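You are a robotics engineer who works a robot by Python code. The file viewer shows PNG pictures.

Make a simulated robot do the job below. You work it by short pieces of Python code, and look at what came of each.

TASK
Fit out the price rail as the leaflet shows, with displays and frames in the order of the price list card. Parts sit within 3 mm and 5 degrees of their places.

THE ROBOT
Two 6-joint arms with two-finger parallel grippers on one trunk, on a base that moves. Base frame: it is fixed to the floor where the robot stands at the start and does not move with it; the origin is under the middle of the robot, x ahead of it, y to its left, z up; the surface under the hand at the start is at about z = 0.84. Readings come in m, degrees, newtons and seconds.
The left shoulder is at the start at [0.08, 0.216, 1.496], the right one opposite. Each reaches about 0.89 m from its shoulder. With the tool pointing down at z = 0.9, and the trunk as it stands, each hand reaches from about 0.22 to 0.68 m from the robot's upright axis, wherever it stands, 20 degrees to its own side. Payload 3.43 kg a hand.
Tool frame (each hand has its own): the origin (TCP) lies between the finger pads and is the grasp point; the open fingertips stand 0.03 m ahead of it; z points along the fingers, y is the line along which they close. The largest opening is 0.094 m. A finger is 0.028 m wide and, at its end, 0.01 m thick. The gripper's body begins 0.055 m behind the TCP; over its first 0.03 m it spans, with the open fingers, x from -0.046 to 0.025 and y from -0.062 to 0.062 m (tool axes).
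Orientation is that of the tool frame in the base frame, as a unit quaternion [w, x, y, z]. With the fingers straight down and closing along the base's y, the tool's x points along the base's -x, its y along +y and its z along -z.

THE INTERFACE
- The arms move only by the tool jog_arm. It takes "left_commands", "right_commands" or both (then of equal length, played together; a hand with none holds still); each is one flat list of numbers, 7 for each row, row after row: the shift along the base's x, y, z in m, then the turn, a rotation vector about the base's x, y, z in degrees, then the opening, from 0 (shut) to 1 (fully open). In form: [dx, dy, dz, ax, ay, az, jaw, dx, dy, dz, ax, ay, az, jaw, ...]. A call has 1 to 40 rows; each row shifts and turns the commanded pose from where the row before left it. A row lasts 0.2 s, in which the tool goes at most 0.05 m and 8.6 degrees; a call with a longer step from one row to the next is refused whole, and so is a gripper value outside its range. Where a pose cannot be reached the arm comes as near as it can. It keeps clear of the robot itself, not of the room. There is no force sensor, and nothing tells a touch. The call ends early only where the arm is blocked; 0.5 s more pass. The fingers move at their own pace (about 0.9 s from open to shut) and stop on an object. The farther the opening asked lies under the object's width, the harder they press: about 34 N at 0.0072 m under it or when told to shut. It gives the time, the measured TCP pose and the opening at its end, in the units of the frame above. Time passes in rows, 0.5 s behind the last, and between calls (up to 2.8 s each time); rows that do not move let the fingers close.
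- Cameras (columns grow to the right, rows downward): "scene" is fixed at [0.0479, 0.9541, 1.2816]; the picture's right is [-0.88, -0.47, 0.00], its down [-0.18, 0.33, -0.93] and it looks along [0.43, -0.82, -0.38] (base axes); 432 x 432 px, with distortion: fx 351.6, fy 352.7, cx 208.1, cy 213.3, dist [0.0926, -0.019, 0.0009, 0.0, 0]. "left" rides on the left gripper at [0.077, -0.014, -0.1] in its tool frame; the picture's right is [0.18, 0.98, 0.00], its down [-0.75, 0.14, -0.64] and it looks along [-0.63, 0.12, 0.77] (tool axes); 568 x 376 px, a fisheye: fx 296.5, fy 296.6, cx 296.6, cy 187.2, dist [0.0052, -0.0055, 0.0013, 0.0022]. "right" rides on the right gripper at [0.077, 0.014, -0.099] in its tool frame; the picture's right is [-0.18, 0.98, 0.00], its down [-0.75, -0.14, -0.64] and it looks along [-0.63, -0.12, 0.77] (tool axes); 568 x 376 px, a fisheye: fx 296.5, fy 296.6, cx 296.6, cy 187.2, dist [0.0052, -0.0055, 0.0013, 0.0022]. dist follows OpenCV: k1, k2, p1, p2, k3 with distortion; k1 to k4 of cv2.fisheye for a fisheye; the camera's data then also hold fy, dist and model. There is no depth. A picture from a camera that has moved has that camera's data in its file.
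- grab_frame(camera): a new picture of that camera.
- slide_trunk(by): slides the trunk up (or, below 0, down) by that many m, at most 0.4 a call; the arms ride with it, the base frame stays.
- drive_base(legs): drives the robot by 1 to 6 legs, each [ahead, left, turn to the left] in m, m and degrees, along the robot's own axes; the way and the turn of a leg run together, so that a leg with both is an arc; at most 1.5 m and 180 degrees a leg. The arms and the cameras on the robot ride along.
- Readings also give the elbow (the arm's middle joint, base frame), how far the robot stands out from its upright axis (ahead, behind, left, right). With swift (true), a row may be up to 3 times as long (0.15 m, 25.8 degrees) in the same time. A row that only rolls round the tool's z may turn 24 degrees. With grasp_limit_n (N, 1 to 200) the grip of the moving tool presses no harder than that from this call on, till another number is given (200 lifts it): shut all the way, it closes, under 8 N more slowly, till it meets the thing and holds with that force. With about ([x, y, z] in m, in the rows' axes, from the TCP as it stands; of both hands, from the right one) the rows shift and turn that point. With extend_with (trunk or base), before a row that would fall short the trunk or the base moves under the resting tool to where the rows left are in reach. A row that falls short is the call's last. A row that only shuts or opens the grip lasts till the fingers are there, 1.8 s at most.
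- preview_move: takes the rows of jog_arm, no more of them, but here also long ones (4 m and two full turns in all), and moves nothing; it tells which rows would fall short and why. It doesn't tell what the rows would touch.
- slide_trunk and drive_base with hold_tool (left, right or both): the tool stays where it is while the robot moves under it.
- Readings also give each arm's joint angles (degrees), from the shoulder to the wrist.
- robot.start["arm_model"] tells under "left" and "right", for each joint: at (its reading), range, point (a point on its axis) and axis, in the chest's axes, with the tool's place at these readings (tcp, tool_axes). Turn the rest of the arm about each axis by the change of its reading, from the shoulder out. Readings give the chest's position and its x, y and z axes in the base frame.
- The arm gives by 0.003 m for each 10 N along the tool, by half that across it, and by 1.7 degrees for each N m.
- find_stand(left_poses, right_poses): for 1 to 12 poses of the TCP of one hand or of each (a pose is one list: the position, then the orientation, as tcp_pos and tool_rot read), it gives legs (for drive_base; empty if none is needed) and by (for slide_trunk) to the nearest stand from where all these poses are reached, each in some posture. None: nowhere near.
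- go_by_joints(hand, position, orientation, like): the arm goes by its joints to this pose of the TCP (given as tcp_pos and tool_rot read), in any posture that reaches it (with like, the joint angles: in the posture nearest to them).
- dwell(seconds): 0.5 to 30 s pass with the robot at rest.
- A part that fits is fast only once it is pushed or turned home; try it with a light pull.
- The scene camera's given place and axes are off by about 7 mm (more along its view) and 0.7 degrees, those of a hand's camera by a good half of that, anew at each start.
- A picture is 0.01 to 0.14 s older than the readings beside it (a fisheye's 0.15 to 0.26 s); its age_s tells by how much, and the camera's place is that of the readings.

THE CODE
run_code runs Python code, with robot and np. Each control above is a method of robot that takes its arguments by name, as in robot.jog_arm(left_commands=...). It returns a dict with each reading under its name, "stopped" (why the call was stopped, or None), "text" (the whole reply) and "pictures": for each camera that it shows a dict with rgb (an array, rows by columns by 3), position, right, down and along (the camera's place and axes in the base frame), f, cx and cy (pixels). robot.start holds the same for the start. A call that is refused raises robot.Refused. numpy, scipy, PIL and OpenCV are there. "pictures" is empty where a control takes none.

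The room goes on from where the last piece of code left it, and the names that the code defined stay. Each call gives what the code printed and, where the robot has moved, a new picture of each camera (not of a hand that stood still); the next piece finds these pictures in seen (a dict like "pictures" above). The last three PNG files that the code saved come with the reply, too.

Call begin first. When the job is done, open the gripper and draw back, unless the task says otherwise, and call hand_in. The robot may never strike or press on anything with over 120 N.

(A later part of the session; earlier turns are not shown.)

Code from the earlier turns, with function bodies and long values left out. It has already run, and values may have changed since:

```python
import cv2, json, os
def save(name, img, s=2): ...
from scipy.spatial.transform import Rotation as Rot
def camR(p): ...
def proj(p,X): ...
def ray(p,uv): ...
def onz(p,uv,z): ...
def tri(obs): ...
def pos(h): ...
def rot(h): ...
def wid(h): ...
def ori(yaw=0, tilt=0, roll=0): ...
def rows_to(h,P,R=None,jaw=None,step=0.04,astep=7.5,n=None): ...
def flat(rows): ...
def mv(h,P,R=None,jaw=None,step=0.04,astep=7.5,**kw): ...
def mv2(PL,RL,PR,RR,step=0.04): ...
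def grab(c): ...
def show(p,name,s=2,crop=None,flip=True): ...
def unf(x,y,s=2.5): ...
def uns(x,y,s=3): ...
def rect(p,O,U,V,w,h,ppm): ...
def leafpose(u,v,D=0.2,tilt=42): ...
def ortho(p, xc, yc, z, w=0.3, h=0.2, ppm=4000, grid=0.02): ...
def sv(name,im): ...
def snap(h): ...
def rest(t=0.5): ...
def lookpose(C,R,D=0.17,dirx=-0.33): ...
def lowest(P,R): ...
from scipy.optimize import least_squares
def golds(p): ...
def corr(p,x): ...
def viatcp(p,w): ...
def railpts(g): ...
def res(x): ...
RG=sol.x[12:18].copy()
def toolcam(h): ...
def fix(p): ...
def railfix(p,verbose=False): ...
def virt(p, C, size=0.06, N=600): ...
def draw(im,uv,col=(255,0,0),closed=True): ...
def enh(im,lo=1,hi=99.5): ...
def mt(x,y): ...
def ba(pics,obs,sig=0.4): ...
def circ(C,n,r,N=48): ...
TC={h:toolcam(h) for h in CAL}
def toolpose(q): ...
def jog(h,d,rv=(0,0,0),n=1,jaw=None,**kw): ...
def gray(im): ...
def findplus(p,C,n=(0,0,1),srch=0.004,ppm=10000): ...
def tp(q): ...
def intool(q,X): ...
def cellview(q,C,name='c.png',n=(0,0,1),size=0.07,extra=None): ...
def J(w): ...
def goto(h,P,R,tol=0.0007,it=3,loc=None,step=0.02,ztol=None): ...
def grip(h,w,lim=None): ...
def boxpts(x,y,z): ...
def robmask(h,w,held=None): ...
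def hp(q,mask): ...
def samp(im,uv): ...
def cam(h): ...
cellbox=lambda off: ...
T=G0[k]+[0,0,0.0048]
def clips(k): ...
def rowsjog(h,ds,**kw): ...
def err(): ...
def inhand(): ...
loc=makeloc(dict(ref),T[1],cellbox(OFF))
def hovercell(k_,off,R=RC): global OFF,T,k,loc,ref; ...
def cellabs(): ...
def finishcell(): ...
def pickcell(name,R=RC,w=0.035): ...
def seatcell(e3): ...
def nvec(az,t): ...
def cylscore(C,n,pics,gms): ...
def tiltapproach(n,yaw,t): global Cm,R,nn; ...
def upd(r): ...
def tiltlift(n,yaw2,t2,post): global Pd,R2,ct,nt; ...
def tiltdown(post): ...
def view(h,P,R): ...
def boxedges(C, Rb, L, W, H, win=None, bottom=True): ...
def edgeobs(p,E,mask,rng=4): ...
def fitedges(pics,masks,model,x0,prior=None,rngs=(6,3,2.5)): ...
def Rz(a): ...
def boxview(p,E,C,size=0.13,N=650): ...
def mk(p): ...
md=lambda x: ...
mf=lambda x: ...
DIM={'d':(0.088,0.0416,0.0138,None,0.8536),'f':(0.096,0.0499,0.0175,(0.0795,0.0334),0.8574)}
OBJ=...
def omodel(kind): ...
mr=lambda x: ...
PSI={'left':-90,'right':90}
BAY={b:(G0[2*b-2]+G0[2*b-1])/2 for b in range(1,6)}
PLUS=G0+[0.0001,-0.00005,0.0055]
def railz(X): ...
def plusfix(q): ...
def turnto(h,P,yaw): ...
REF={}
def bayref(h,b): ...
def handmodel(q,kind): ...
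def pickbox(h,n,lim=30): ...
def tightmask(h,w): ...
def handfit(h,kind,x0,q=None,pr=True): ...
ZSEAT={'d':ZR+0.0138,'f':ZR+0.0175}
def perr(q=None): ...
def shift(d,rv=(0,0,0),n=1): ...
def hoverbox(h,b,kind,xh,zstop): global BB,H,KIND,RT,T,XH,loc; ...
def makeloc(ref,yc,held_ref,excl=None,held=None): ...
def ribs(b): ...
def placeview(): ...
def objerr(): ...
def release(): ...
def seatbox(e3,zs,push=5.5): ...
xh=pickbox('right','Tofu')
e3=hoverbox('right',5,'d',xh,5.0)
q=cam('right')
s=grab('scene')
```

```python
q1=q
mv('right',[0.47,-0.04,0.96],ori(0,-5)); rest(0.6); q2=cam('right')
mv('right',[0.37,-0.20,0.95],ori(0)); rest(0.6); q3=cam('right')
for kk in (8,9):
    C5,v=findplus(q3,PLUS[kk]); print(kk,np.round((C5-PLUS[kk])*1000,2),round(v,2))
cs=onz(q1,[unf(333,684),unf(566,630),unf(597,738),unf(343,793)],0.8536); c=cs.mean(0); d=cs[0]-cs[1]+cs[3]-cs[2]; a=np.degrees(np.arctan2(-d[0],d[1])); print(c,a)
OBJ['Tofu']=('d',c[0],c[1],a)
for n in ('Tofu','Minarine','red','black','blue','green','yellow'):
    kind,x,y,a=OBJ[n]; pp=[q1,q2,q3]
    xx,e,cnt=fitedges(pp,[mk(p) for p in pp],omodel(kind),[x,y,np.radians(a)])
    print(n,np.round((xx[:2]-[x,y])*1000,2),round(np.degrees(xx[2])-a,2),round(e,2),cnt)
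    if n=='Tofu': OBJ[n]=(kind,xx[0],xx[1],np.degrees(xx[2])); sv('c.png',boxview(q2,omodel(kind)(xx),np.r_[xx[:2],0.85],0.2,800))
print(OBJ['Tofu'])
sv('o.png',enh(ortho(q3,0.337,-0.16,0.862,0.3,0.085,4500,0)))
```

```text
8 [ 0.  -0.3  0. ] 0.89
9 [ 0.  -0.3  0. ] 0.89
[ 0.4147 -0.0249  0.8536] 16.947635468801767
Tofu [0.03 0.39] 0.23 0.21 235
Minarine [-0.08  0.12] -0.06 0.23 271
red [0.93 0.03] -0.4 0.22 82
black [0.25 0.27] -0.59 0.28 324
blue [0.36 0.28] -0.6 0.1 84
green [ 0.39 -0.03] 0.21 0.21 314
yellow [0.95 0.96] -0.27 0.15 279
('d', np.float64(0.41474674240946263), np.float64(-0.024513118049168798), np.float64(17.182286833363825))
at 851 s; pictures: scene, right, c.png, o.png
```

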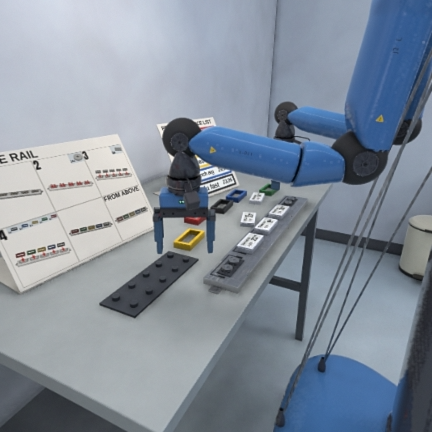

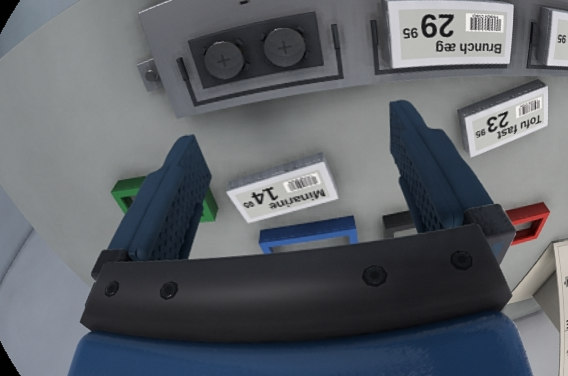

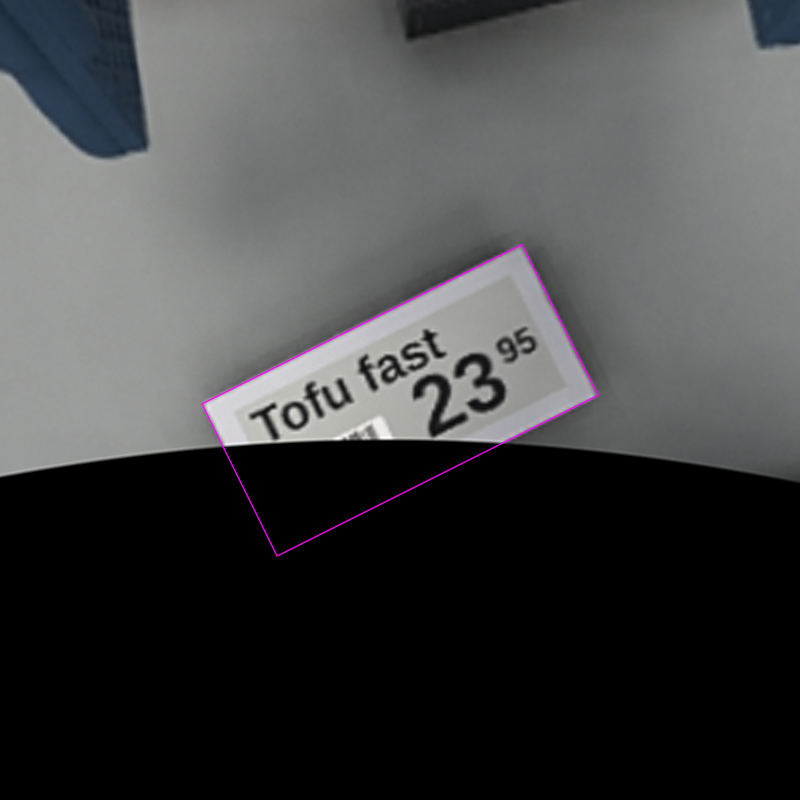

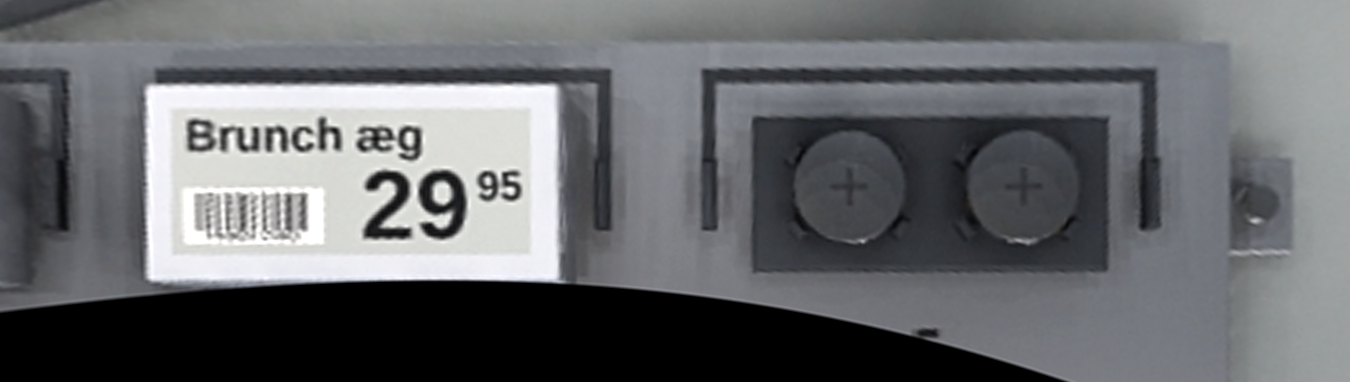

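```python
LAST={}
def pickbox(h,n,lim=30,gap=0.011):
    kind,x,y,a=OBJ[n]; L,W,H,win,zt=DIM[kind]; R=ori(PSI[h]+a)
    jog(h,(0,0,max(0,0.935-pos(h)[2])),n=3,jaw=J(W+gap))
    turnto(h,np.array([x,y,0.935]),PSI[h]+a); mv(h,[x,y,zt+0.042],R,step=0.015); rest(0.6)
    def look(nmin):
        q=cam(h); LAST['q']=q
        xx,e,cnt=fitedges([q],[mk(q)],omodel(kind),[x,y,np.radians(a)],rngs=(4,3,2))
        print(n,'seen',np.round((xx[:2]-[x,y])*1000,2),round(np.degrees(xx[2])-a,2),round(e,2),cnt)
        assert np.abs(xx[:2]-[x,y]).max()<0.003 and cnt>=nmin and e<0.7 and abs(np.degrees(xx[2])-a)<1.5,'part not where expected'
        return xx
    xx=look(45)
    x,y=(xx[:2]+[x,y])/2; a=(a+np.degrees(xx[2]))/2; R=ori(PSI[h]+a)
    goto(h,[x,y,zt+0.042],R,tol=0.001,it=3); look(45)
    q=goto(h,[x,y,0.8745],R,tol=0.001,it=3,step=0.007); c0=intool(q,[x,y,zt]); look(15)
    grip(h,0,10); grip(h,0,lim); rest(0.5); assert abs(wid(h)-W)<0.002,'width %g'%wid(h)
    q=cam(h); c0=(c0+intool(q,[x,y,zt]))/2; c0[1]=0
    jog(h,(0,0,0.06),n=5); rest(0.5); assert abs(wid(h)-W)<0.002,'width %g'%wid(h)
    xh,q=handfit(h,kind,np.r_[c0,0,0,0]); print('expected',c0*1000)
    P,Rn=toolpose(q); sv('c.png',boxview(q,handmodel(q,kind)(xh),P+Rn.apply(xh[:3]+[0.01,0,0]),0.12,800))
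    return xh
_hoverbox=hoverbox
def hoverbox(h,b,kind,xh,zstop):
    e=_hoverbox(h,b,kind,xh,zstop); assert abs(wid(h)-DIM[kind][1])<0.002,'lost it'
    x,_=handfit(h,kind,xh); assert np.abs(x[:2]-xh[:2]).max()<0.001,'shifted in hand'
    return e
xh=pickbox('right','Tofu',gap=0.007)
```

```text
Tofu seen [-0.63 -0.49] 0.05 0.17 84
Tofu seen [-0.61 -0.29] 0.05 0.18 83
Tofu seen [-1.15  0.23] 0.11 0.1 35
in hand [-0.77  0.36 20.88] [-0.06  0.   -0.05] 0.16 47 w 0.0412
expected [ 0.1421  0.     20.0523]
at 867 s; pictures: scene, right, c.png
```

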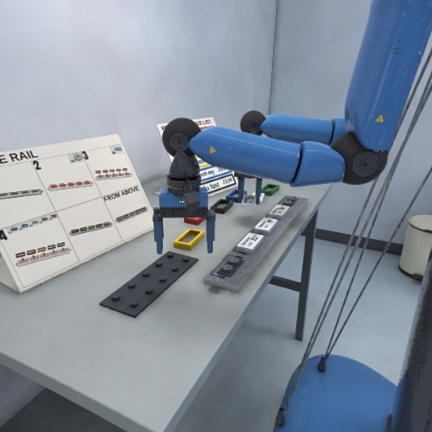

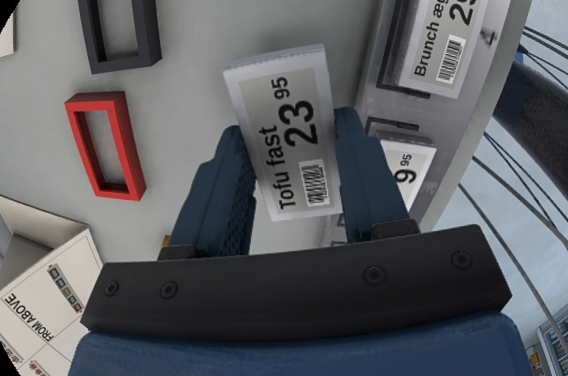

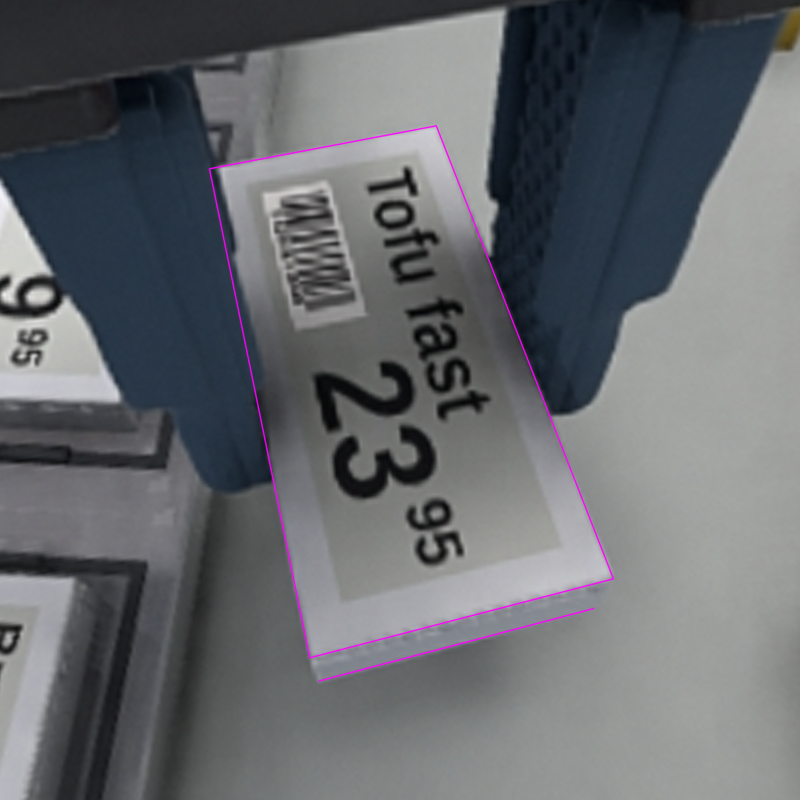

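```python
e3=hoverbox('right',5,'d',xh,5.0); print(seatbox(e3,5.0))
```

```text
err [ 0.85  0.63 18.02  0.06  0.03 -0.01]
err [ 0.44 -0.57  8.85  0.04  0.01 -0.02]
err [ 0.54 -0.59  8.32  0.04  0.01 -0.02]
err [-0.27  0.04  5.    0.06  0.03  0.03]
ncc 0.9346499052604978 [ 0.4289 -0.5386 -0.314 ]
in hand [-0.44  0.25 20.41] [-0.05  0.12  0.01] 0.12 46 w 0.0412
seat [-0.25  0.23 -0.06 -0.16 -0.13  0.11] [-0.09 -0.21  0.76 -0.67 -0.15  0.05]
push [-0.26  0.23 -0.05 -0.18 -0.21  0.11] [-0.13 -0.22  0.83 -0.74 -0.24  0.04]
pull [-0.25  0.23 -0.08] [-0.23  0.23 -0.07] [-0.09 -0.19  0.75] [-0.1  -0.21  0.8 ]
placed [-0.42 -0.19 -0.14] 0.18 0.18 84
True
at 891 s; pictures: scene, right, d.png
```

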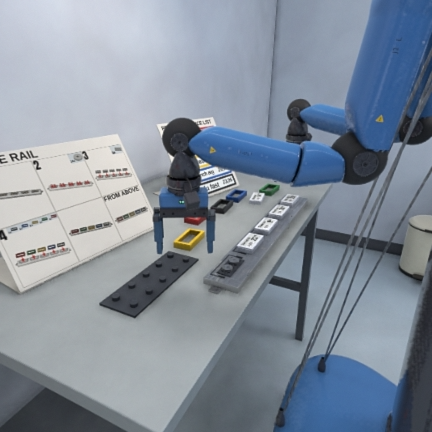

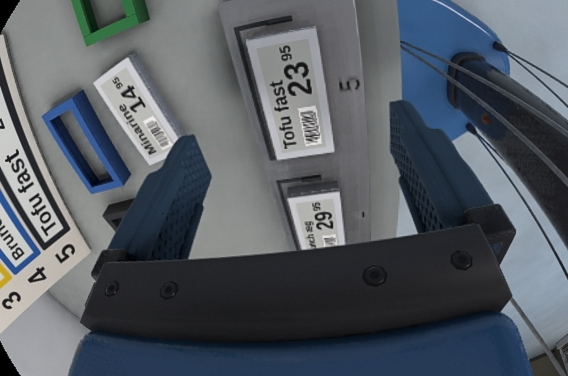

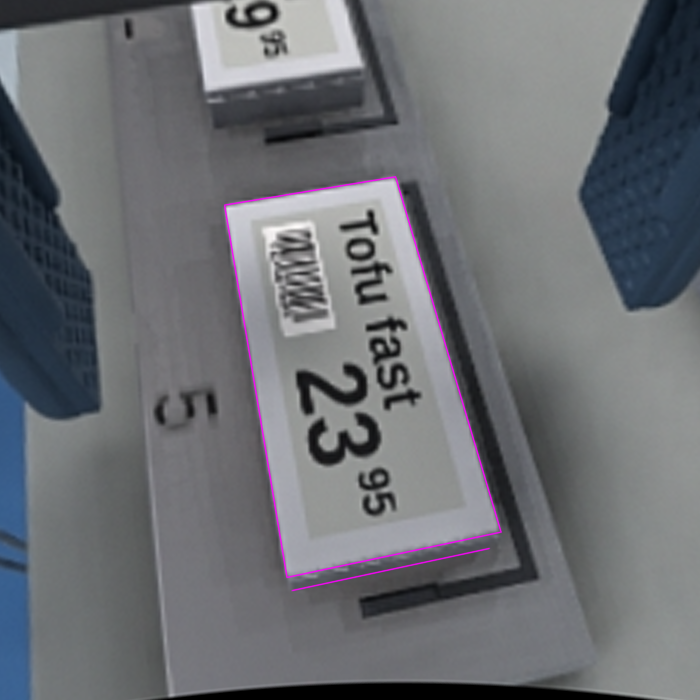

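```python
xh=pickbox('right','Minarine')
def setdown(h,n,xh,x,y):
    kind=OBJ[n][0]; L,W,Hh,win,zt=DIM[kind]; R=ori(PSI[h]); P=np.array([x,y,zt])-R.apply(xh[:3])
    mv(h,P+[0,0,0.06],R,step=0.03); rest(0.5)
    q=goto(h,P+[0,0,0.005],R,tol=0.001,it=2,step=0.012); assert abs(wid(h)-W)<0.002
    jog(h,(0,0,P[2]-tp(q)[2]-0.0005),n=4); rest(0.5)
    grip(h,W+0.011); jog(h,(0,0,0.06),n=5); OBJ[n]=(kind,x,y,0.0)
setdown('right','Minarine',xh,0.44,0.07)
mv('right',[0.42,-0.28,0.96],ori(60))
```

```text
Minarine seen [-1.29  0.96] -0.08 0.14 74
Minarine seen [ 0.02 -0.93] -0.08 0.29 84
Minarine seen [-0.24 -0.95] 0.0 0.17 57
in hand [-0.13  0.36 21.07] [ 0.   -0.03 -0.18] 0.16 46 w 0.041
expected [-0.1432  0.     20.5811]
at 921 s; pictures: scene, right, c.png
```

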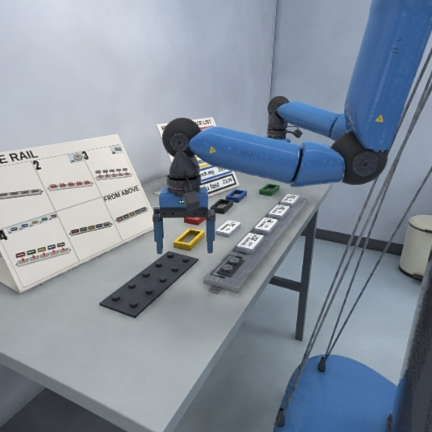

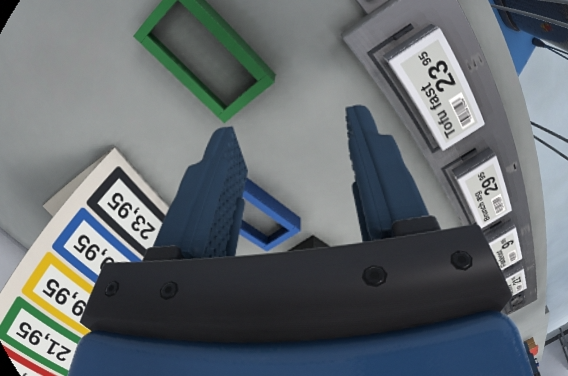

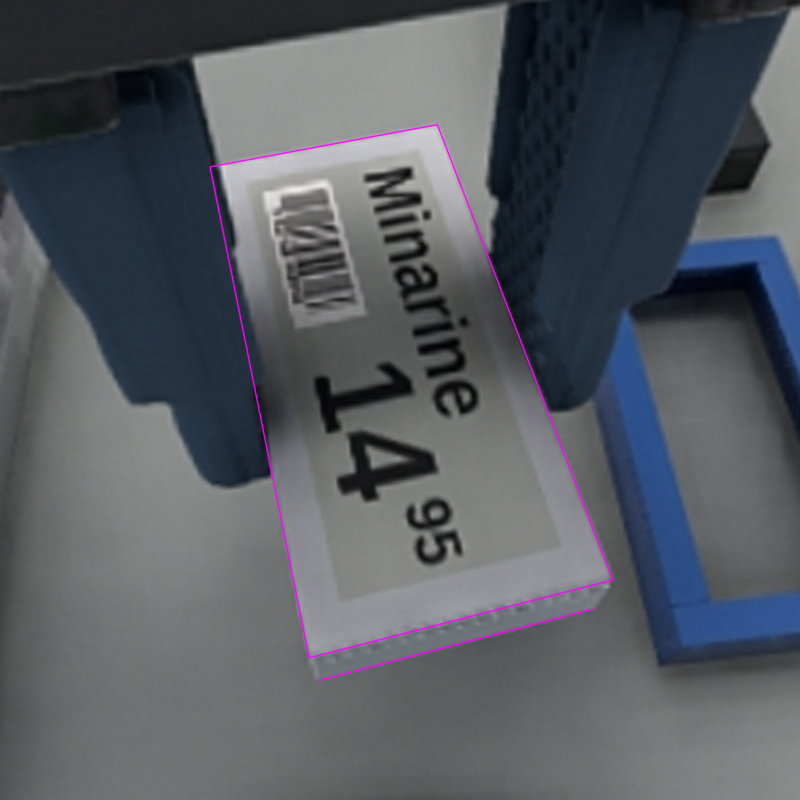

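```python
bayref('left',1); xh=pickbox('left','Minarine'); e3=hoverbox('left',1,'d',xh,5.0); print(seatbox(e3,5.0))
```

```text
plusfix [0, 1] [-0.5565 -0.6054  0.0093]
Minarine seen [ 0.98 -1.29] -0.44 0.21 79
Minarine seen [ 0.   -1.29] -0.27 0.16 84
Minarine seen [0.14 0.19] -0.15 0.12 58
in hand [-1.14 -0.14 21.77] [-0.01 -0.19  0.13] 0.11 44 w 0.0412
expected [ 0.0119  0.     21.6624]
err [-1.58  0.77 16.19  0.05 -0.14 -0.12]
err [ 0.6   0.66  9.43 -0.22 -0.21  0.25]
err [-0.06  0.15  6.34 -0.13 -0.26  0.2 ]
err [-0.03  0.25  5.87 -0.07  0.22 -0.09]
ncc 0.8990136976919547 [ 0.053  -0.2339 -0.0089]
in hand [-0.92  0.01 20.85] [-0.05  0.38  0.  ] 0.15 46 w 0.0412
seat [-0.52  0.32 -0.79 -0.06  0.19 -0.17] [-0.39  0.45 -0.14  0.32  0.15 -0.  ]
push [-0.09  0.03 -0.58 -0.07  0.16 -0.13] [0.04 0.2  0.16 0.37 0.12 0.04]
pull [-0.03  0.15 -0.64] [-0.13  0.62  2.86] [0.08 0.23 0.06] [-0.03  0.3   0.34]
placed [0.19 0.59 0.74] 0.02 0.06 84
True
at 965 s; pictures: scene, left, c.png, d.png
```

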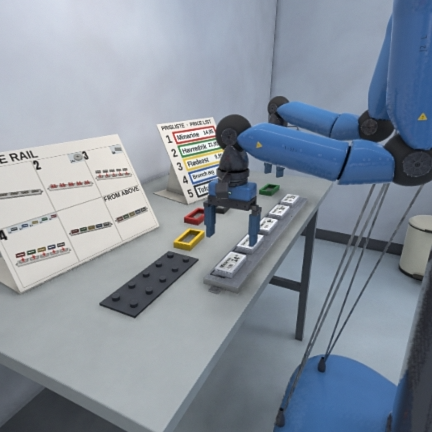

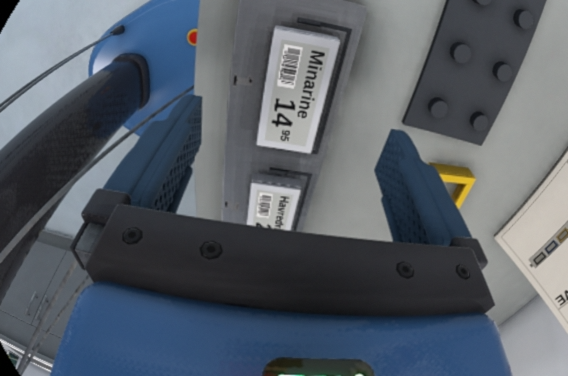

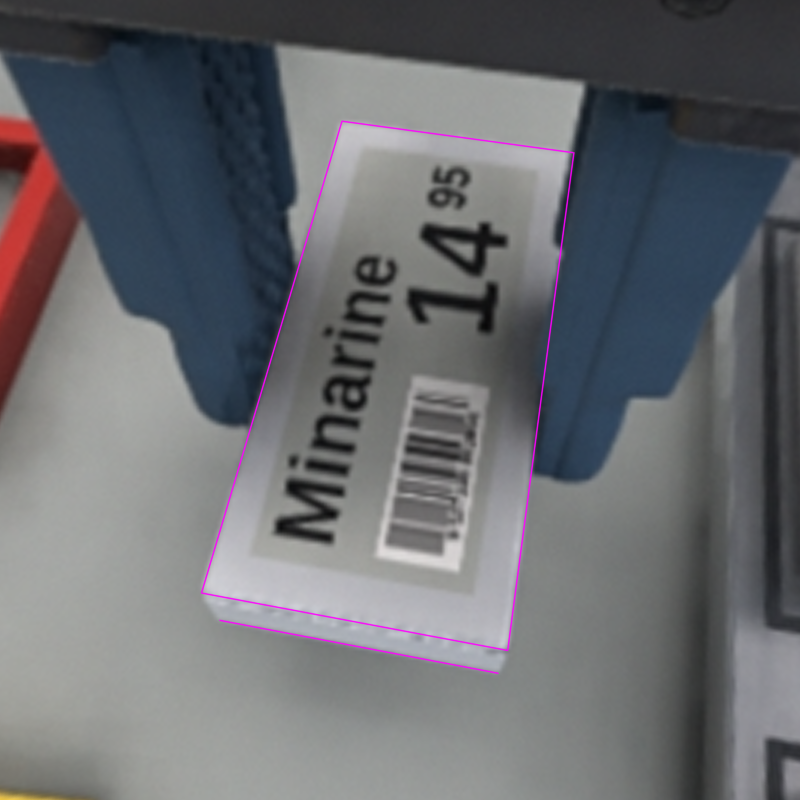

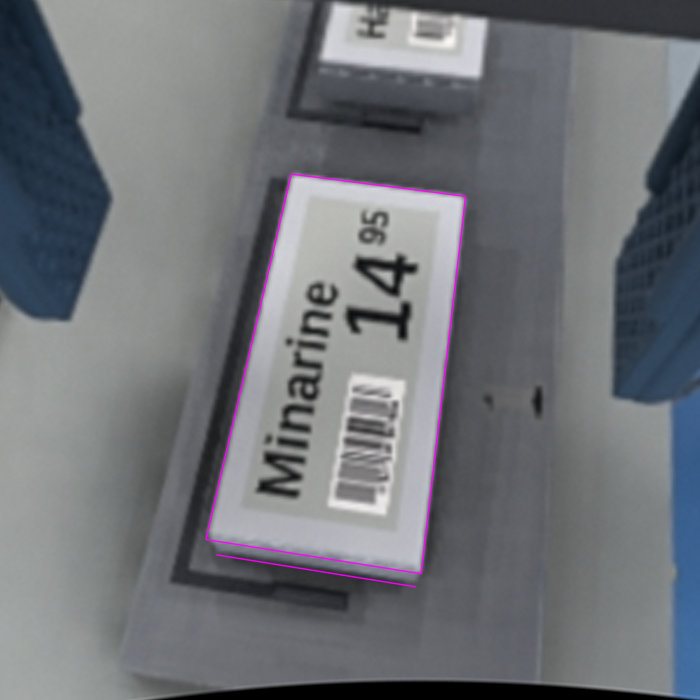

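```python
ZD=0.8701
def dispfix(q,b):
    L,W,Hh,win,zt=DIM['d']
    m=lambda x:boxedges(np.r_[BAY[b][:2],ZD]-x,Rz(RG[3]),L,W,Hh,None)
    x,e,n=fitedges([q],[tightmask(q['h'],q['w'])],m,np.zeros(3),prior=[.001,.001,.0004],rngs=(3,2,2))
    print('dispfix',np.round(x*1000,2),round(e,2),n); assert n>50 and np.abs(x).max()<0.002
    o=dict(q); o['position']=q['position']+x; return o
def bayref2(h,b):
    jog(h,(0,0,max(0,0.945-pos(h)[2])),n=3,jaw=1.0)
    turnto(h,np.r_[BAY[b][:2],0.945],PSI[h]); mv(h,np.r_[BAY[b][:2],0.918],step=0.015); rest(0.6)
    REF[b]=dispfix(cam(h),b); mv(h,np.r_[BAY[b][:2],0.945])
def ringmask(h,xh):
    L,W,Hh,win,zt=DIM['f']; m=np.zeros((376,568),np.uint8); z=(xh[2],xh[2]+Hh)
    for s in (1,-1):
        for b in (boxpts((xh[0]+s*win[0]/2,xh[0]+s*L/2),(-W/2,W/2),z),boxpts((xh[0]-L/2,xh[0]+L/2),(s*win[1]/2,s*W/2),z)):
            cv2.fillConvexPoly(m,cv2.convexHull(np.round(proj(TC[h],b)).astype(np.int32)),1)
    return cv2.dilate(m,np.ones((5,5),np.uint8))
def makeloc2(b,xh):
    ref=REF[b]; h=ref['h']; yc=BAY[b][1]; mr=robmask(h,ref['w']); A=hp(ref,mr)
    xs,ys=np.meshgrid(np.arange(0.286,0.377,0.0005),np.arange(yc-0.12,yc+0.12,0.0005))
    X=np.c_[xs.ravel(),ys.ravel(),np.full(xs.size,0.8563)]; X=X[(X[:,1]<0.355)&(X[:,1]>-0.29)]
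    sg=-1 if h=='left' else 1
    top=(abs(X[:,0]-BAY[b][0])<0.019)&(abs(X[:,1]-yc)<0.042); X[top,2]=ZD
    e=np.zeros(len(X),bool)
    for j in range(1,6):
        dy=(X[:,1]-BAY[j][1])*sg; e|=(abs(X[:,0]-BAY[j][0])<0.029)&(dy>-0.047)&(dy<0.068)
    X=X[top|~e]
    uv=proj(ref,X); ok=(samp(mr.astype(np.float32),uv)==0); X=X[ok]; a=samp(A,uv[ok]); rm=ringmask(h,xh)
    def loc(q):
        m=robmask(h,q['w'])|rm; B=hp(q,m); m2=cv2.dilate(m,np.ones((5,5),np.uint8))
        ok=samp(m2.astype(np.float32),proj(q,X))==0; Xo=X[ok]; ao=a[ok]
        def f(x): return np.r_[(samp(B,proj(q,Xo-x))-ao)/0.3,x/0.0005]
        x0=max((np.array([i,j,0])*0.0007 for i in range(-2,3) for j in range(-2,3)),key=lambda x:-np.sum(f(x)**2))
        s=least_squares(f,x0,x_scale=1e-3,jac=lambda x:np.stack([(f(x+e)-f(x-e))/2e-4 for e in np.eye(3)*1e-4],1))
        o=dict(q); o['position']=q['position']+s.x
        o['ncc']=np.corrcoef(samp(B,proj(o,Xo)),ao)[0,1]; o['shift']=s.x
        return o
    return loc
def hoverframe(h,b,xh,zstop=17.5):
    global H,XH,T,RT,loc,KIND,BB
    H=h; XH=xh; KIND='f'; BB=b; T=np.r_[BAY[b][:2],ZSEAT['f']+0.0003]; RT=ori(PSI[h]+0.06)
    Rt=RT*Rot.from_rotvec(xh[3:6]).inv(); P=T-Rt.apply(xh[:3]); loc=makeloc2(b,xh)
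    mv(h,P+[0,0,0.055],Rt,step=0.03); rest(0.5); assert abs(wid(h)-DIM['f'][1])<0.002,'lost it'
    goto(h,P+[0,0,zstop/1000+0.010],Rt,tol=0.0012,ztol=0.002,it=2,step=0.012)
    e0=perr(); shift([-e0[0]*.8,-e0[1]*.8,zstop+4-e0[2]],-e0[3:],2); e1=perr()
    shift([-e1[0]/2,-e1[1]/2,zstop+2-e1[2]],-e1[3:]/2); e2=perr()
    m=(e1/2+e2)/2
    shift([-m[0],-m[1],zstop-e2[2]],-m[3:]); q=loc(cam(h)); e3=perr(q)
    for e in (e0,e1,e2,e3): print('err',np.round(e,2))
    print('ncc',q['ncc'],q['shift']*1000); assert q['ncc']>0.6
    x,_=handfit(h,'f',xh); assert np.abs(x[:2]-xh[:2]).max()<0.001,'shifted in hand'
    return e3
bayref2('left',3); xh=pickbox('left','yellow'); e3=hoverframe('left',3,xh); placeview()
```

```text
dispfix [-0.46  0.45 -0.06] 0.21 84
yellow seen [0.92 0.18] -0.1 0.27 170
yellow seen [-0.08 -0.29] -0.06 0.25 170
yellow seen [-0.05  0.1 ] -0.07 0.21 124
in hand [-0.24 -0.14 18.01] [-0.41 -0.06  0.1 ] 0.53 129 w 0.0491
expected [-0.3135  0.     18.2367]
err [-0.08 -0.4  28.61 -0.2   0.22 -0.22]
err [ 0.11 -1.03 20.97  0.12 -0.04  0.32]
err [-0.21 -0.19 18.61  0.16 -0.06  0.34]
err [-0.41  0.68 17.92  0.13 -0.1  -0.21]
ncc 0.9732949892646032 [-0.9783 -0.0326  0.7278]
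in hand [-0.26 -0.14 17.87] [-0.3  -0.22  0.17] 0.3 129 w 0.0491
at 994 s; pictures: scene, left, c.png
```

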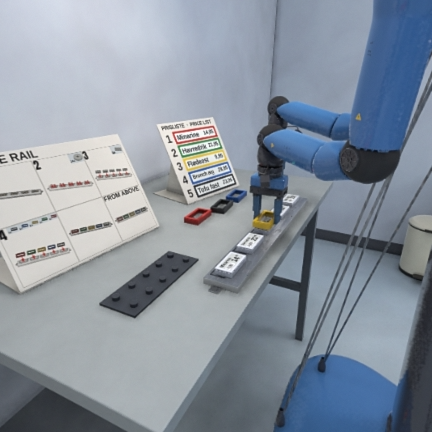

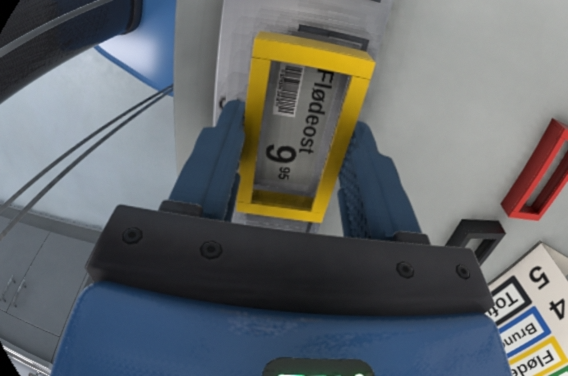

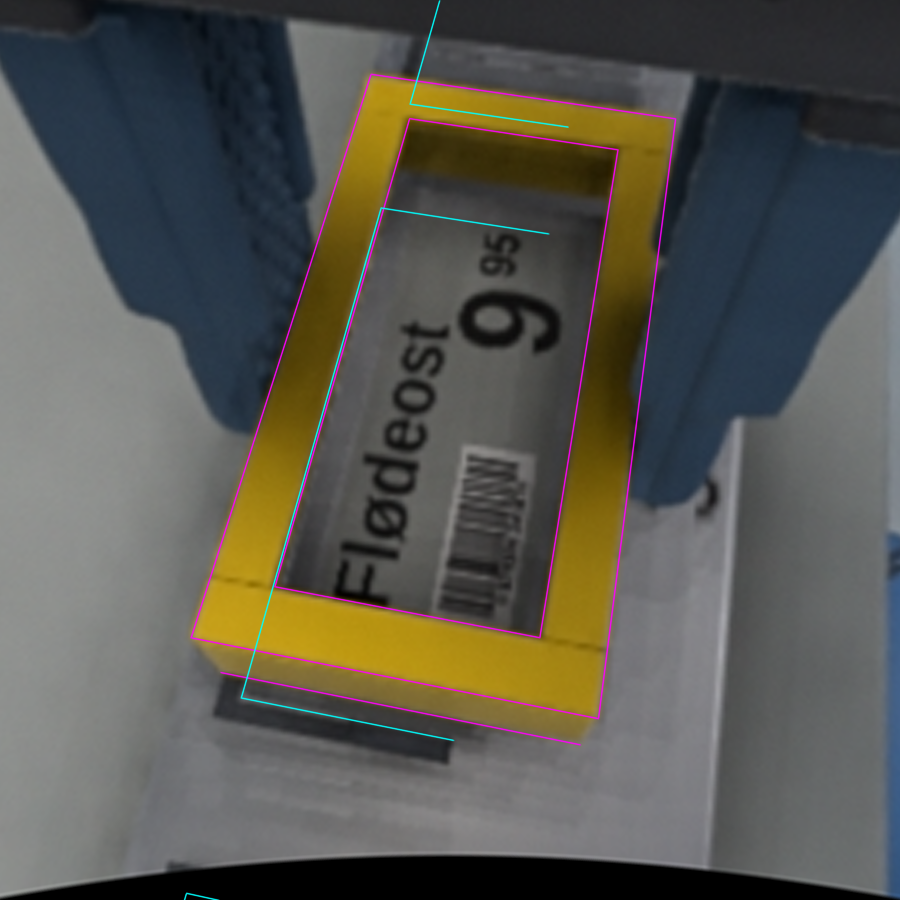

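```python
def lowerframe(e3,zs=17.5):
    zc=(2*zs+e3[2])/3
    rowsjog(H,[(-e3[0]/3000,-e3[1]/3000,0)]+[(0,0,-(zc-11.0)/5000)]*5); rest(0.5); a,b=objerr(); print('enter',a,b)
    if a[2]>12.8: print('ON TOP'); placeview(); return None
    shift([-a[0]/3,-a[1]/3,-6.5],n=4); a,b=objerr(); print('mid',a,b)
    if a[2]>6.5: print('STUCK'); placeview(); return None
    return a
a=lowerframe(e3)
if a is not None:
    shift([-a[0]/3,-a[1]/3,-4.8],n=4); print(*objerr())
    for i in range(3): shift([0,0,-1.8]); print(*objerr())
    placeview()
```

```text
enter [-0.76 -0.31 14.23 -0.2  -0.62 -0.23] [-0.75 -0.31 14.41 -0.37 -0.55 -0.26]
ON TOP
at 996 s; pictures: scene, left, c.png
```

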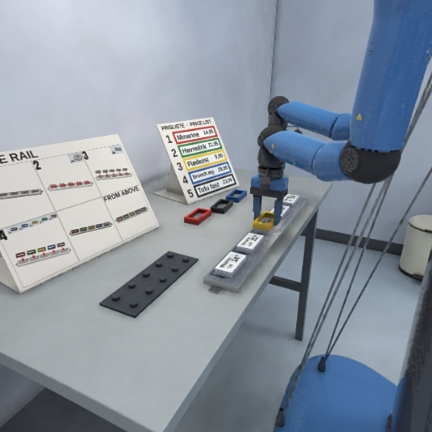

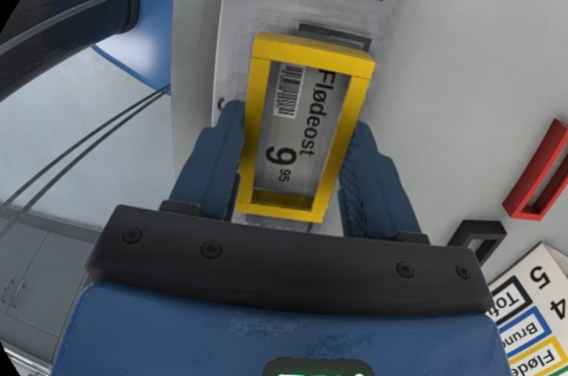

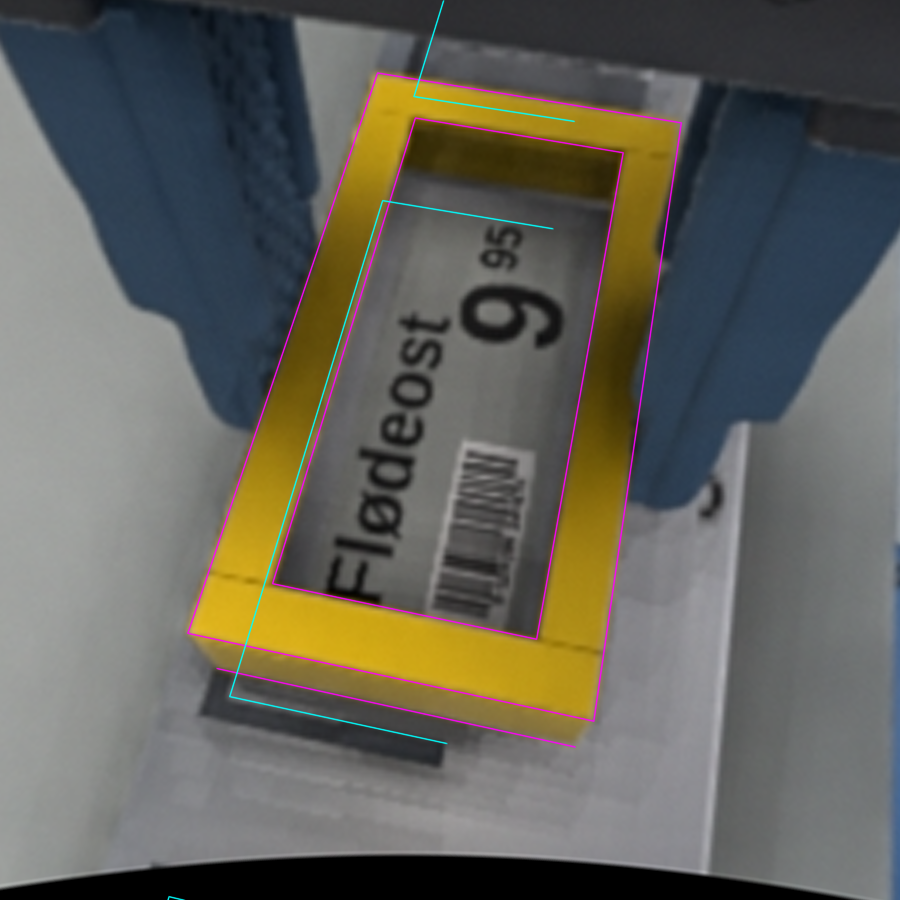

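```python
def enterframe(zc,tries=5):
    # zc: commanded height over the seat (mm); returns new commanded height once inside
    for t in range(tries):
        a=perr()
        if zc<15:
            shift([0,0,16-zc],n=2); b=perr(); zc=(16*2+b[2])/3; a=(a+b)/2
            shift([-a[0]*.8,-a[1]*.8,0],-a[3:]*0.6); a=perr(); print(' retry from',np.round(a,2))
        rowsjog(H,[(-a[0]/3000,-a[1]/3000,0)]+[(0,0,-(zc-12.0)/5000)]*5); rest(0.5); zc=12.0; a=perr(); print('enter',np.round(a,2))
        if a[2]<13.2: return zc,a
    return None,a
zc,a=enterframe(11.0); print(zc)
```

```text
retry from [-0.66  0.39 16.53  0.14 -0.19 -0.25]
enter [ 0.97 -0.08 14.38  0.04 -0.03 -0.28]
 retry from [-0.51 -0.1  16.65 -0.09  0.35 -0.29]
enter [ 0.34  0.16 12.6  -0.07  0.31 -0.27]
12.0
at 1005 s; pictures: scene
```

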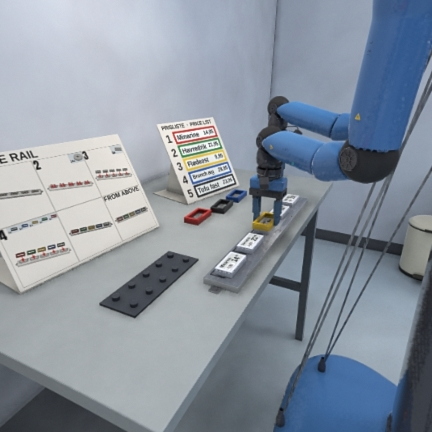

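```python
shift([-a[0]/3,-a[1]/3,-7],n=5); a,b=objerr(); print('mid',a,b)
if a[2]<7:
    shift([-a[0]/3,-a[1]/3,-5],n=4); print(*objerr())
    for i in range(3): shift([0,0,-1.8]); print(*objerr())
placeview()
```

```text
mid [ 0.32 -0.48  6.11 -0.1   0.46 -0.16] [ 0.39 -0.25  6.75  0.05  0.4  -0.16]
[ 0.46  0.67  1.44 -0.07  0.42 -0.04] [ 0.42  0.94  1.99  0.14  0.24 -0.  ]
[-0.08  0.05  0.08  0.06 -0.26  0.04] [-0.2   0.21  0.39  0.06 -0.53  0.04]
[-0.08  0.01 -0.01  0.01 -0.18  0.04] [-0.2   0.17  0.32  0.06 -0.53  0.04]
[-0.09  0.03 -0.03 -0.06 -0.27  0.11] [-0.19  0.2   0.36 -0.   -0.6   0.11]
at 1011 s; pictures: scene, left, c.png
```

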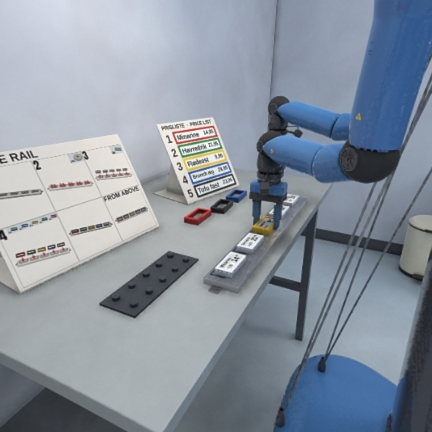

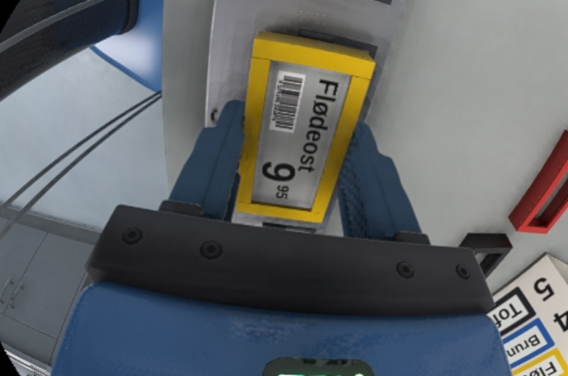

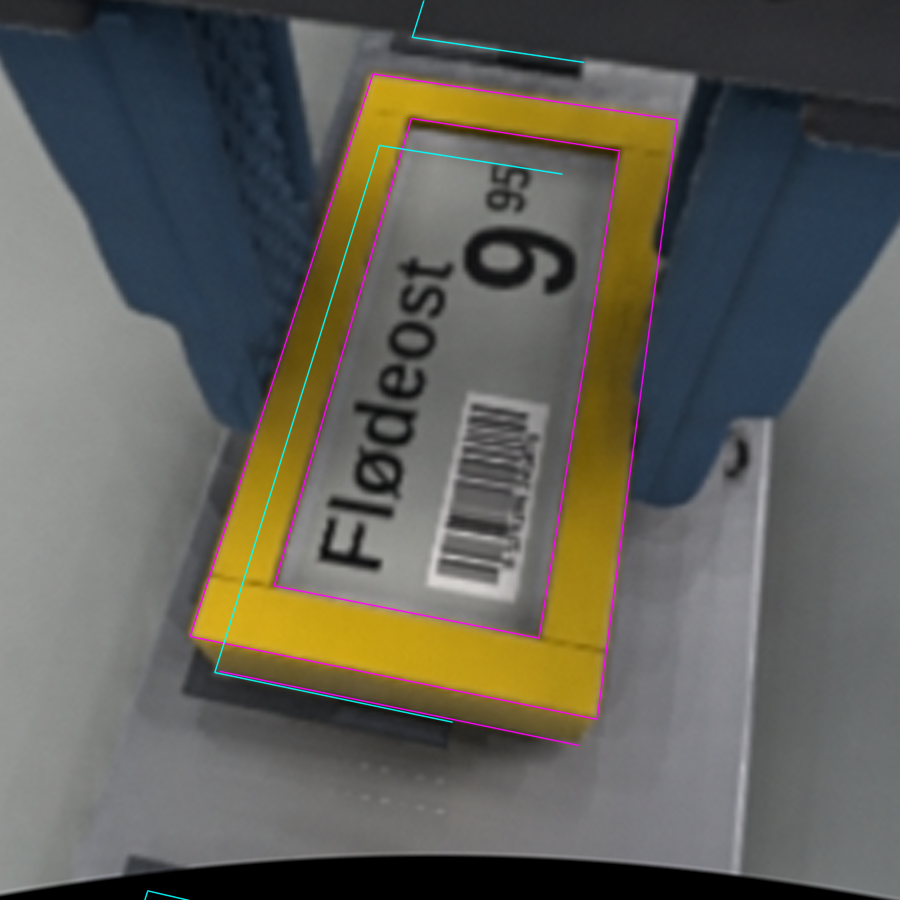

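```python
def pulltest(push):
    shift([0,0,push-0.5],n=3); grip(H,0,1); rest(0.5); a0,b0=objerr()
    shift([0,0,3.0],n=3); a1,b1=objerr(); print('pull',a0[:3],a1[:3],b0[:3],b1[:3])
    if b1[2]-b0[2]>0.8: print('NOT FAST'); placeview(); return False
    shift([0,0,-2.5],n=2); release(); return True
shift([0,0,-1.3]); print(*objerr()); print(pulltest(5.5))
d=np.array([0.5657,0.0312,0.874])-pos('left')
print(robot.preview_move(left_commands=[d[0],d[1],0,0,0,0,1, 0,0,d[2],0,0,0,1])['text'])
```

```text
[-0.09  0.03 -0.05 -0.05 -0.28  0.11] [-0.2   0.2   0.34  0.   -0.58  0.11]
pull [-0.    0.01 -0.27] [0.01 0.45 1.61] [-0.14  0.2   0.3 ] [-0.14  0.25  0.5 ]
placed [-0.12 -0.02 -0.03] 0.19 0.24 170
True
every row is in reach
at 1022 s; pictures: scene, left, d.png
```

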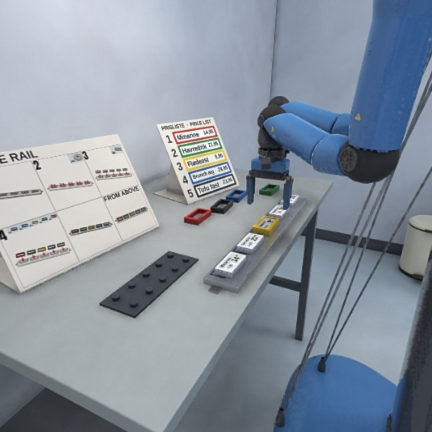

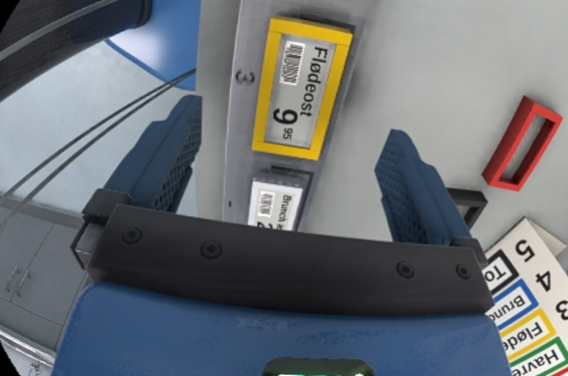

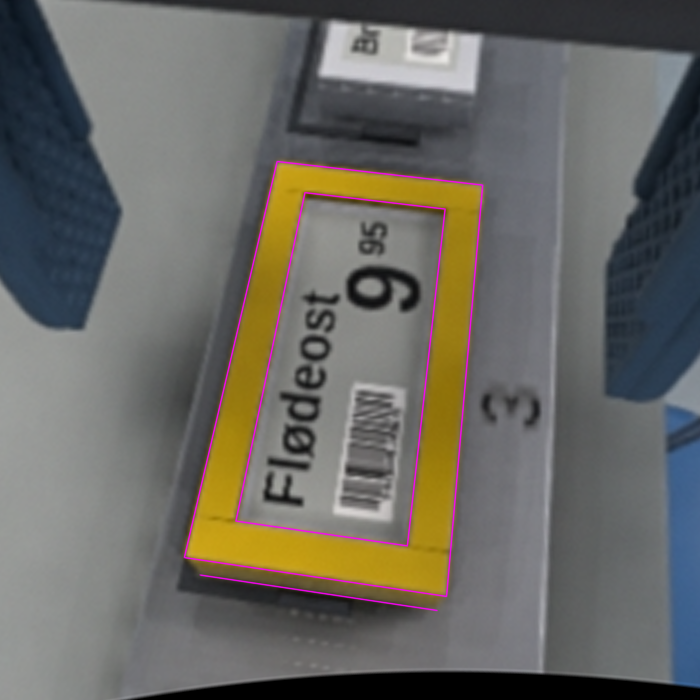

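```python
def seatframe(e3):
    zc,a=enterframe((35+e3[2])/3,6)
    if zc is None: placeview(); return False
    shift([-a[0]/3,-a[1]/3,-7],n=5); a,b=objerr(); print('mid',a,b)
    if a[2]>7: placeview(); return False
    zc=(5+a[2])/2
    shift([-a[0]/3,-a[1]/3,-zc-1.0],n=5); a,b=objerr(); print('seat',a,b)
    if a[2]>1.3: print('HIGH'); placeview(); return False
    shift([0,0,-4.5],n=4); a,b=objerr(); print('push',a,b)
    if abs(a[2])>1.2 or np.abs(b[:2]).max()>0.9: print('OFF'); placeview(); return False
    return pulltest(5.5)
bayref2('left',1); xh=pickbox('left','red'); e3=hoverframe('left',1,xh); print(seatframe(e3))
```

```text
dispfix [ 0.07  0.13 -0.1 ] 0.18 84
red seen [ 0.44 -1.18] -0.4 0.26 170
red seen [-0.36 -0.25] -0.05 0.43 170
red seen [0.04 0.1 ] -0.12 0.29 125
in hand [ 0.47 -0.09 16.55] [0.04 0.26 0.1 ] 0.44 129 w 0.049
expected [-0.174   0.     16.3755]
err [-0.37 -0.52 26.62 -0.07 -0.17 -0.19]
err [ 0.59 -0.17 21.08  0.34  0.09 -0.12]
err [ 1.2  -0.66 18.89  0.1   0.54  0.36]
err [ 0.96  0.01 17.97 -0.14 -0.14  0.3 ]
ncc 0.9665196831707956 [-0.5    -0.3022 -0.1935]
in hand [ 0.37 -0.21 16.58] [0.04 0.16 0.2 ] 0.27 129 w 0.049
enter [ 0.4   0.69 13.99 -0.35 -0.03 -0.09]
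 retry from [-0.04  0.12 16.63 -0.16 -0.08  0.01]
enter [ 0.57 -0.72 11.53 -0.11 -0.07 -0.01]
mid [-0.06 -0.33  4.07 -0.09 -0.05 -0.12] [-0.1  -0.27  4.24 -0.59 -0.4  -0.2 ]
seat [-0.04 -0.12 -0.06  0.08 -0.01 -0.08] [-0.15  0.08  0.06 -0.09 -0.14 -0.1 ]
push [-0.03 -0.14 -0.11  0.04 -0.06 -0.08] [-0.15  0.05 -0.01 -0.12 -0.19 -0.1 ]
pull [-0.09 -0.1  -0.11] [-0.08  0.07  0.91] [-0.17  0.05  0.03] [-0.17  0.07  0.05]
placed [ 0.35 -0.04  0.28] 0.15 0.29 169
True
at 1076 s; pictures: scene, left, c.png, d.png
```

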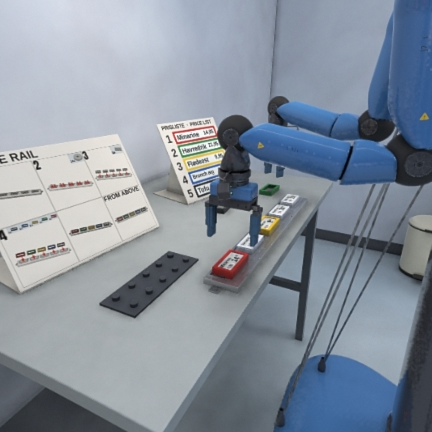

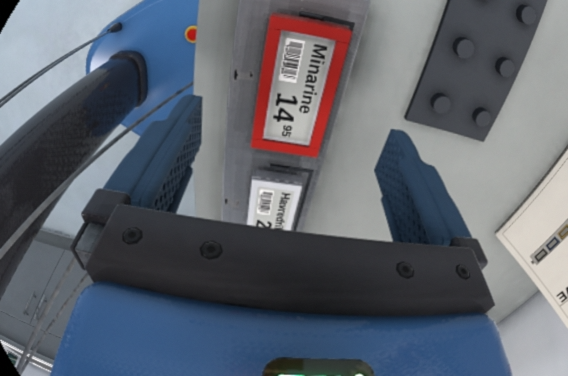

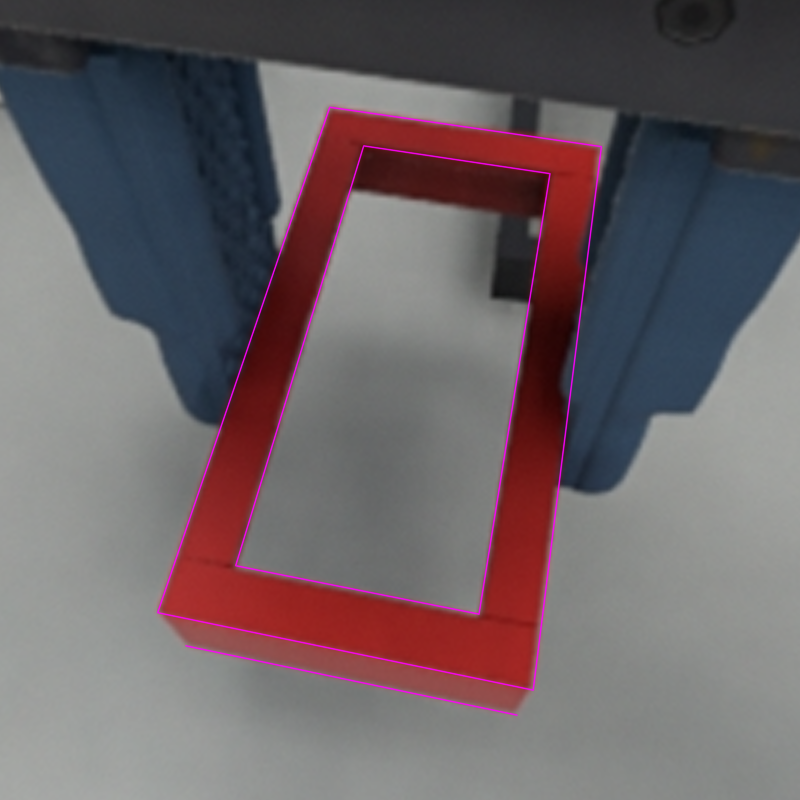

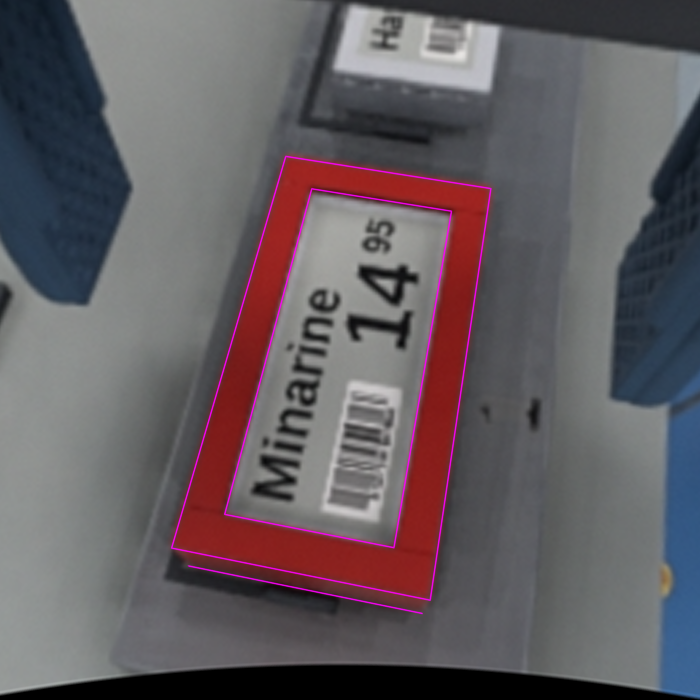

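```python
mv('left',[0.38,0.48,0.98],ori(-30))
d=np.array([0.337,0.1573,0.886])-pos('right')
t=robot.preview_move(right_commands=[d[0],d[1],0,0,0,30,1, 0,0,d[2],0,0,0,1])['text']; print(t)
if 'every row' in t:
    bayref2('right',2); xh=pickbox('right','green'); e3=hoverframe('right',2,xh); print(seatframe(e3))
```

```text
every row is in reach
dispfix [-0.33 -0.15  0.07] 0.21 84
green seen [ 0.19 -0.45] 0.0 0.23 170
green seen [-1.19 -0.48] -0.06 0.23 170
green seen [-1.52 -0.3 ] 0.07 0.3 111
in hand [ 0.33  0.49 17.  ] [ 0.11 -0.17 -0.06] 0.29 129 w 0.0493
expected [ 0.196   0.     16.5519]
err [-0.83 -0.2  28.39 -0.16 -0.13 -0.19]
err [-0.24  0.71 20.69  0.07  0.11  0.4 ]
err [-0.06  0.79 19.36  0.06  0.13  0.38]
err [-0.23 -0.29 17.46  0.06  0.18 -0.11]
ncc 0.9701772258152158 [ 0.2292 -0.459  -0.0148]
in hand [ 0.17  0.44 16.99] [ 0.15 -0.39 -0.14] 0.32 129 w 0.0493
enter [ 0.32  0.24 14.62  0.08 -0.22 -0.07]
 retry from [ 0.36 -0.75 16.41 -0.08 -0.39 -0.16]
enter [-0.54  0.28 12.68 -0.07 -0.4  -0.17]
mid [-0.   -0.42  5.88 -0.07 -0.35 -0.12] [ 0.04 -0.37  6.08 -0.08 -0.56 -0.03]
seat [-0.24 -0.18  0.1   0.11 -0.17 -0.07] [-0.25 -0.01 -0.06  0.19 -0.46  0.01]
push [-0.24 -0.17  0.08  0.11 -0.18 -0.08] [-0.25 -0.01 -0.08  0.19 -0.43  0.  ]
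pull [-0.21 -0.21  0.09] [-0.23 -0.21  0.16] [-0.24 -0.02 -0.06] [-0.24 -0.04 -0.02]
placed [ 0.88  0.31 -0.22] -0.01 0.28 168
True
at 1133 s; pictures: scene, right, left, c.png, d.png
```

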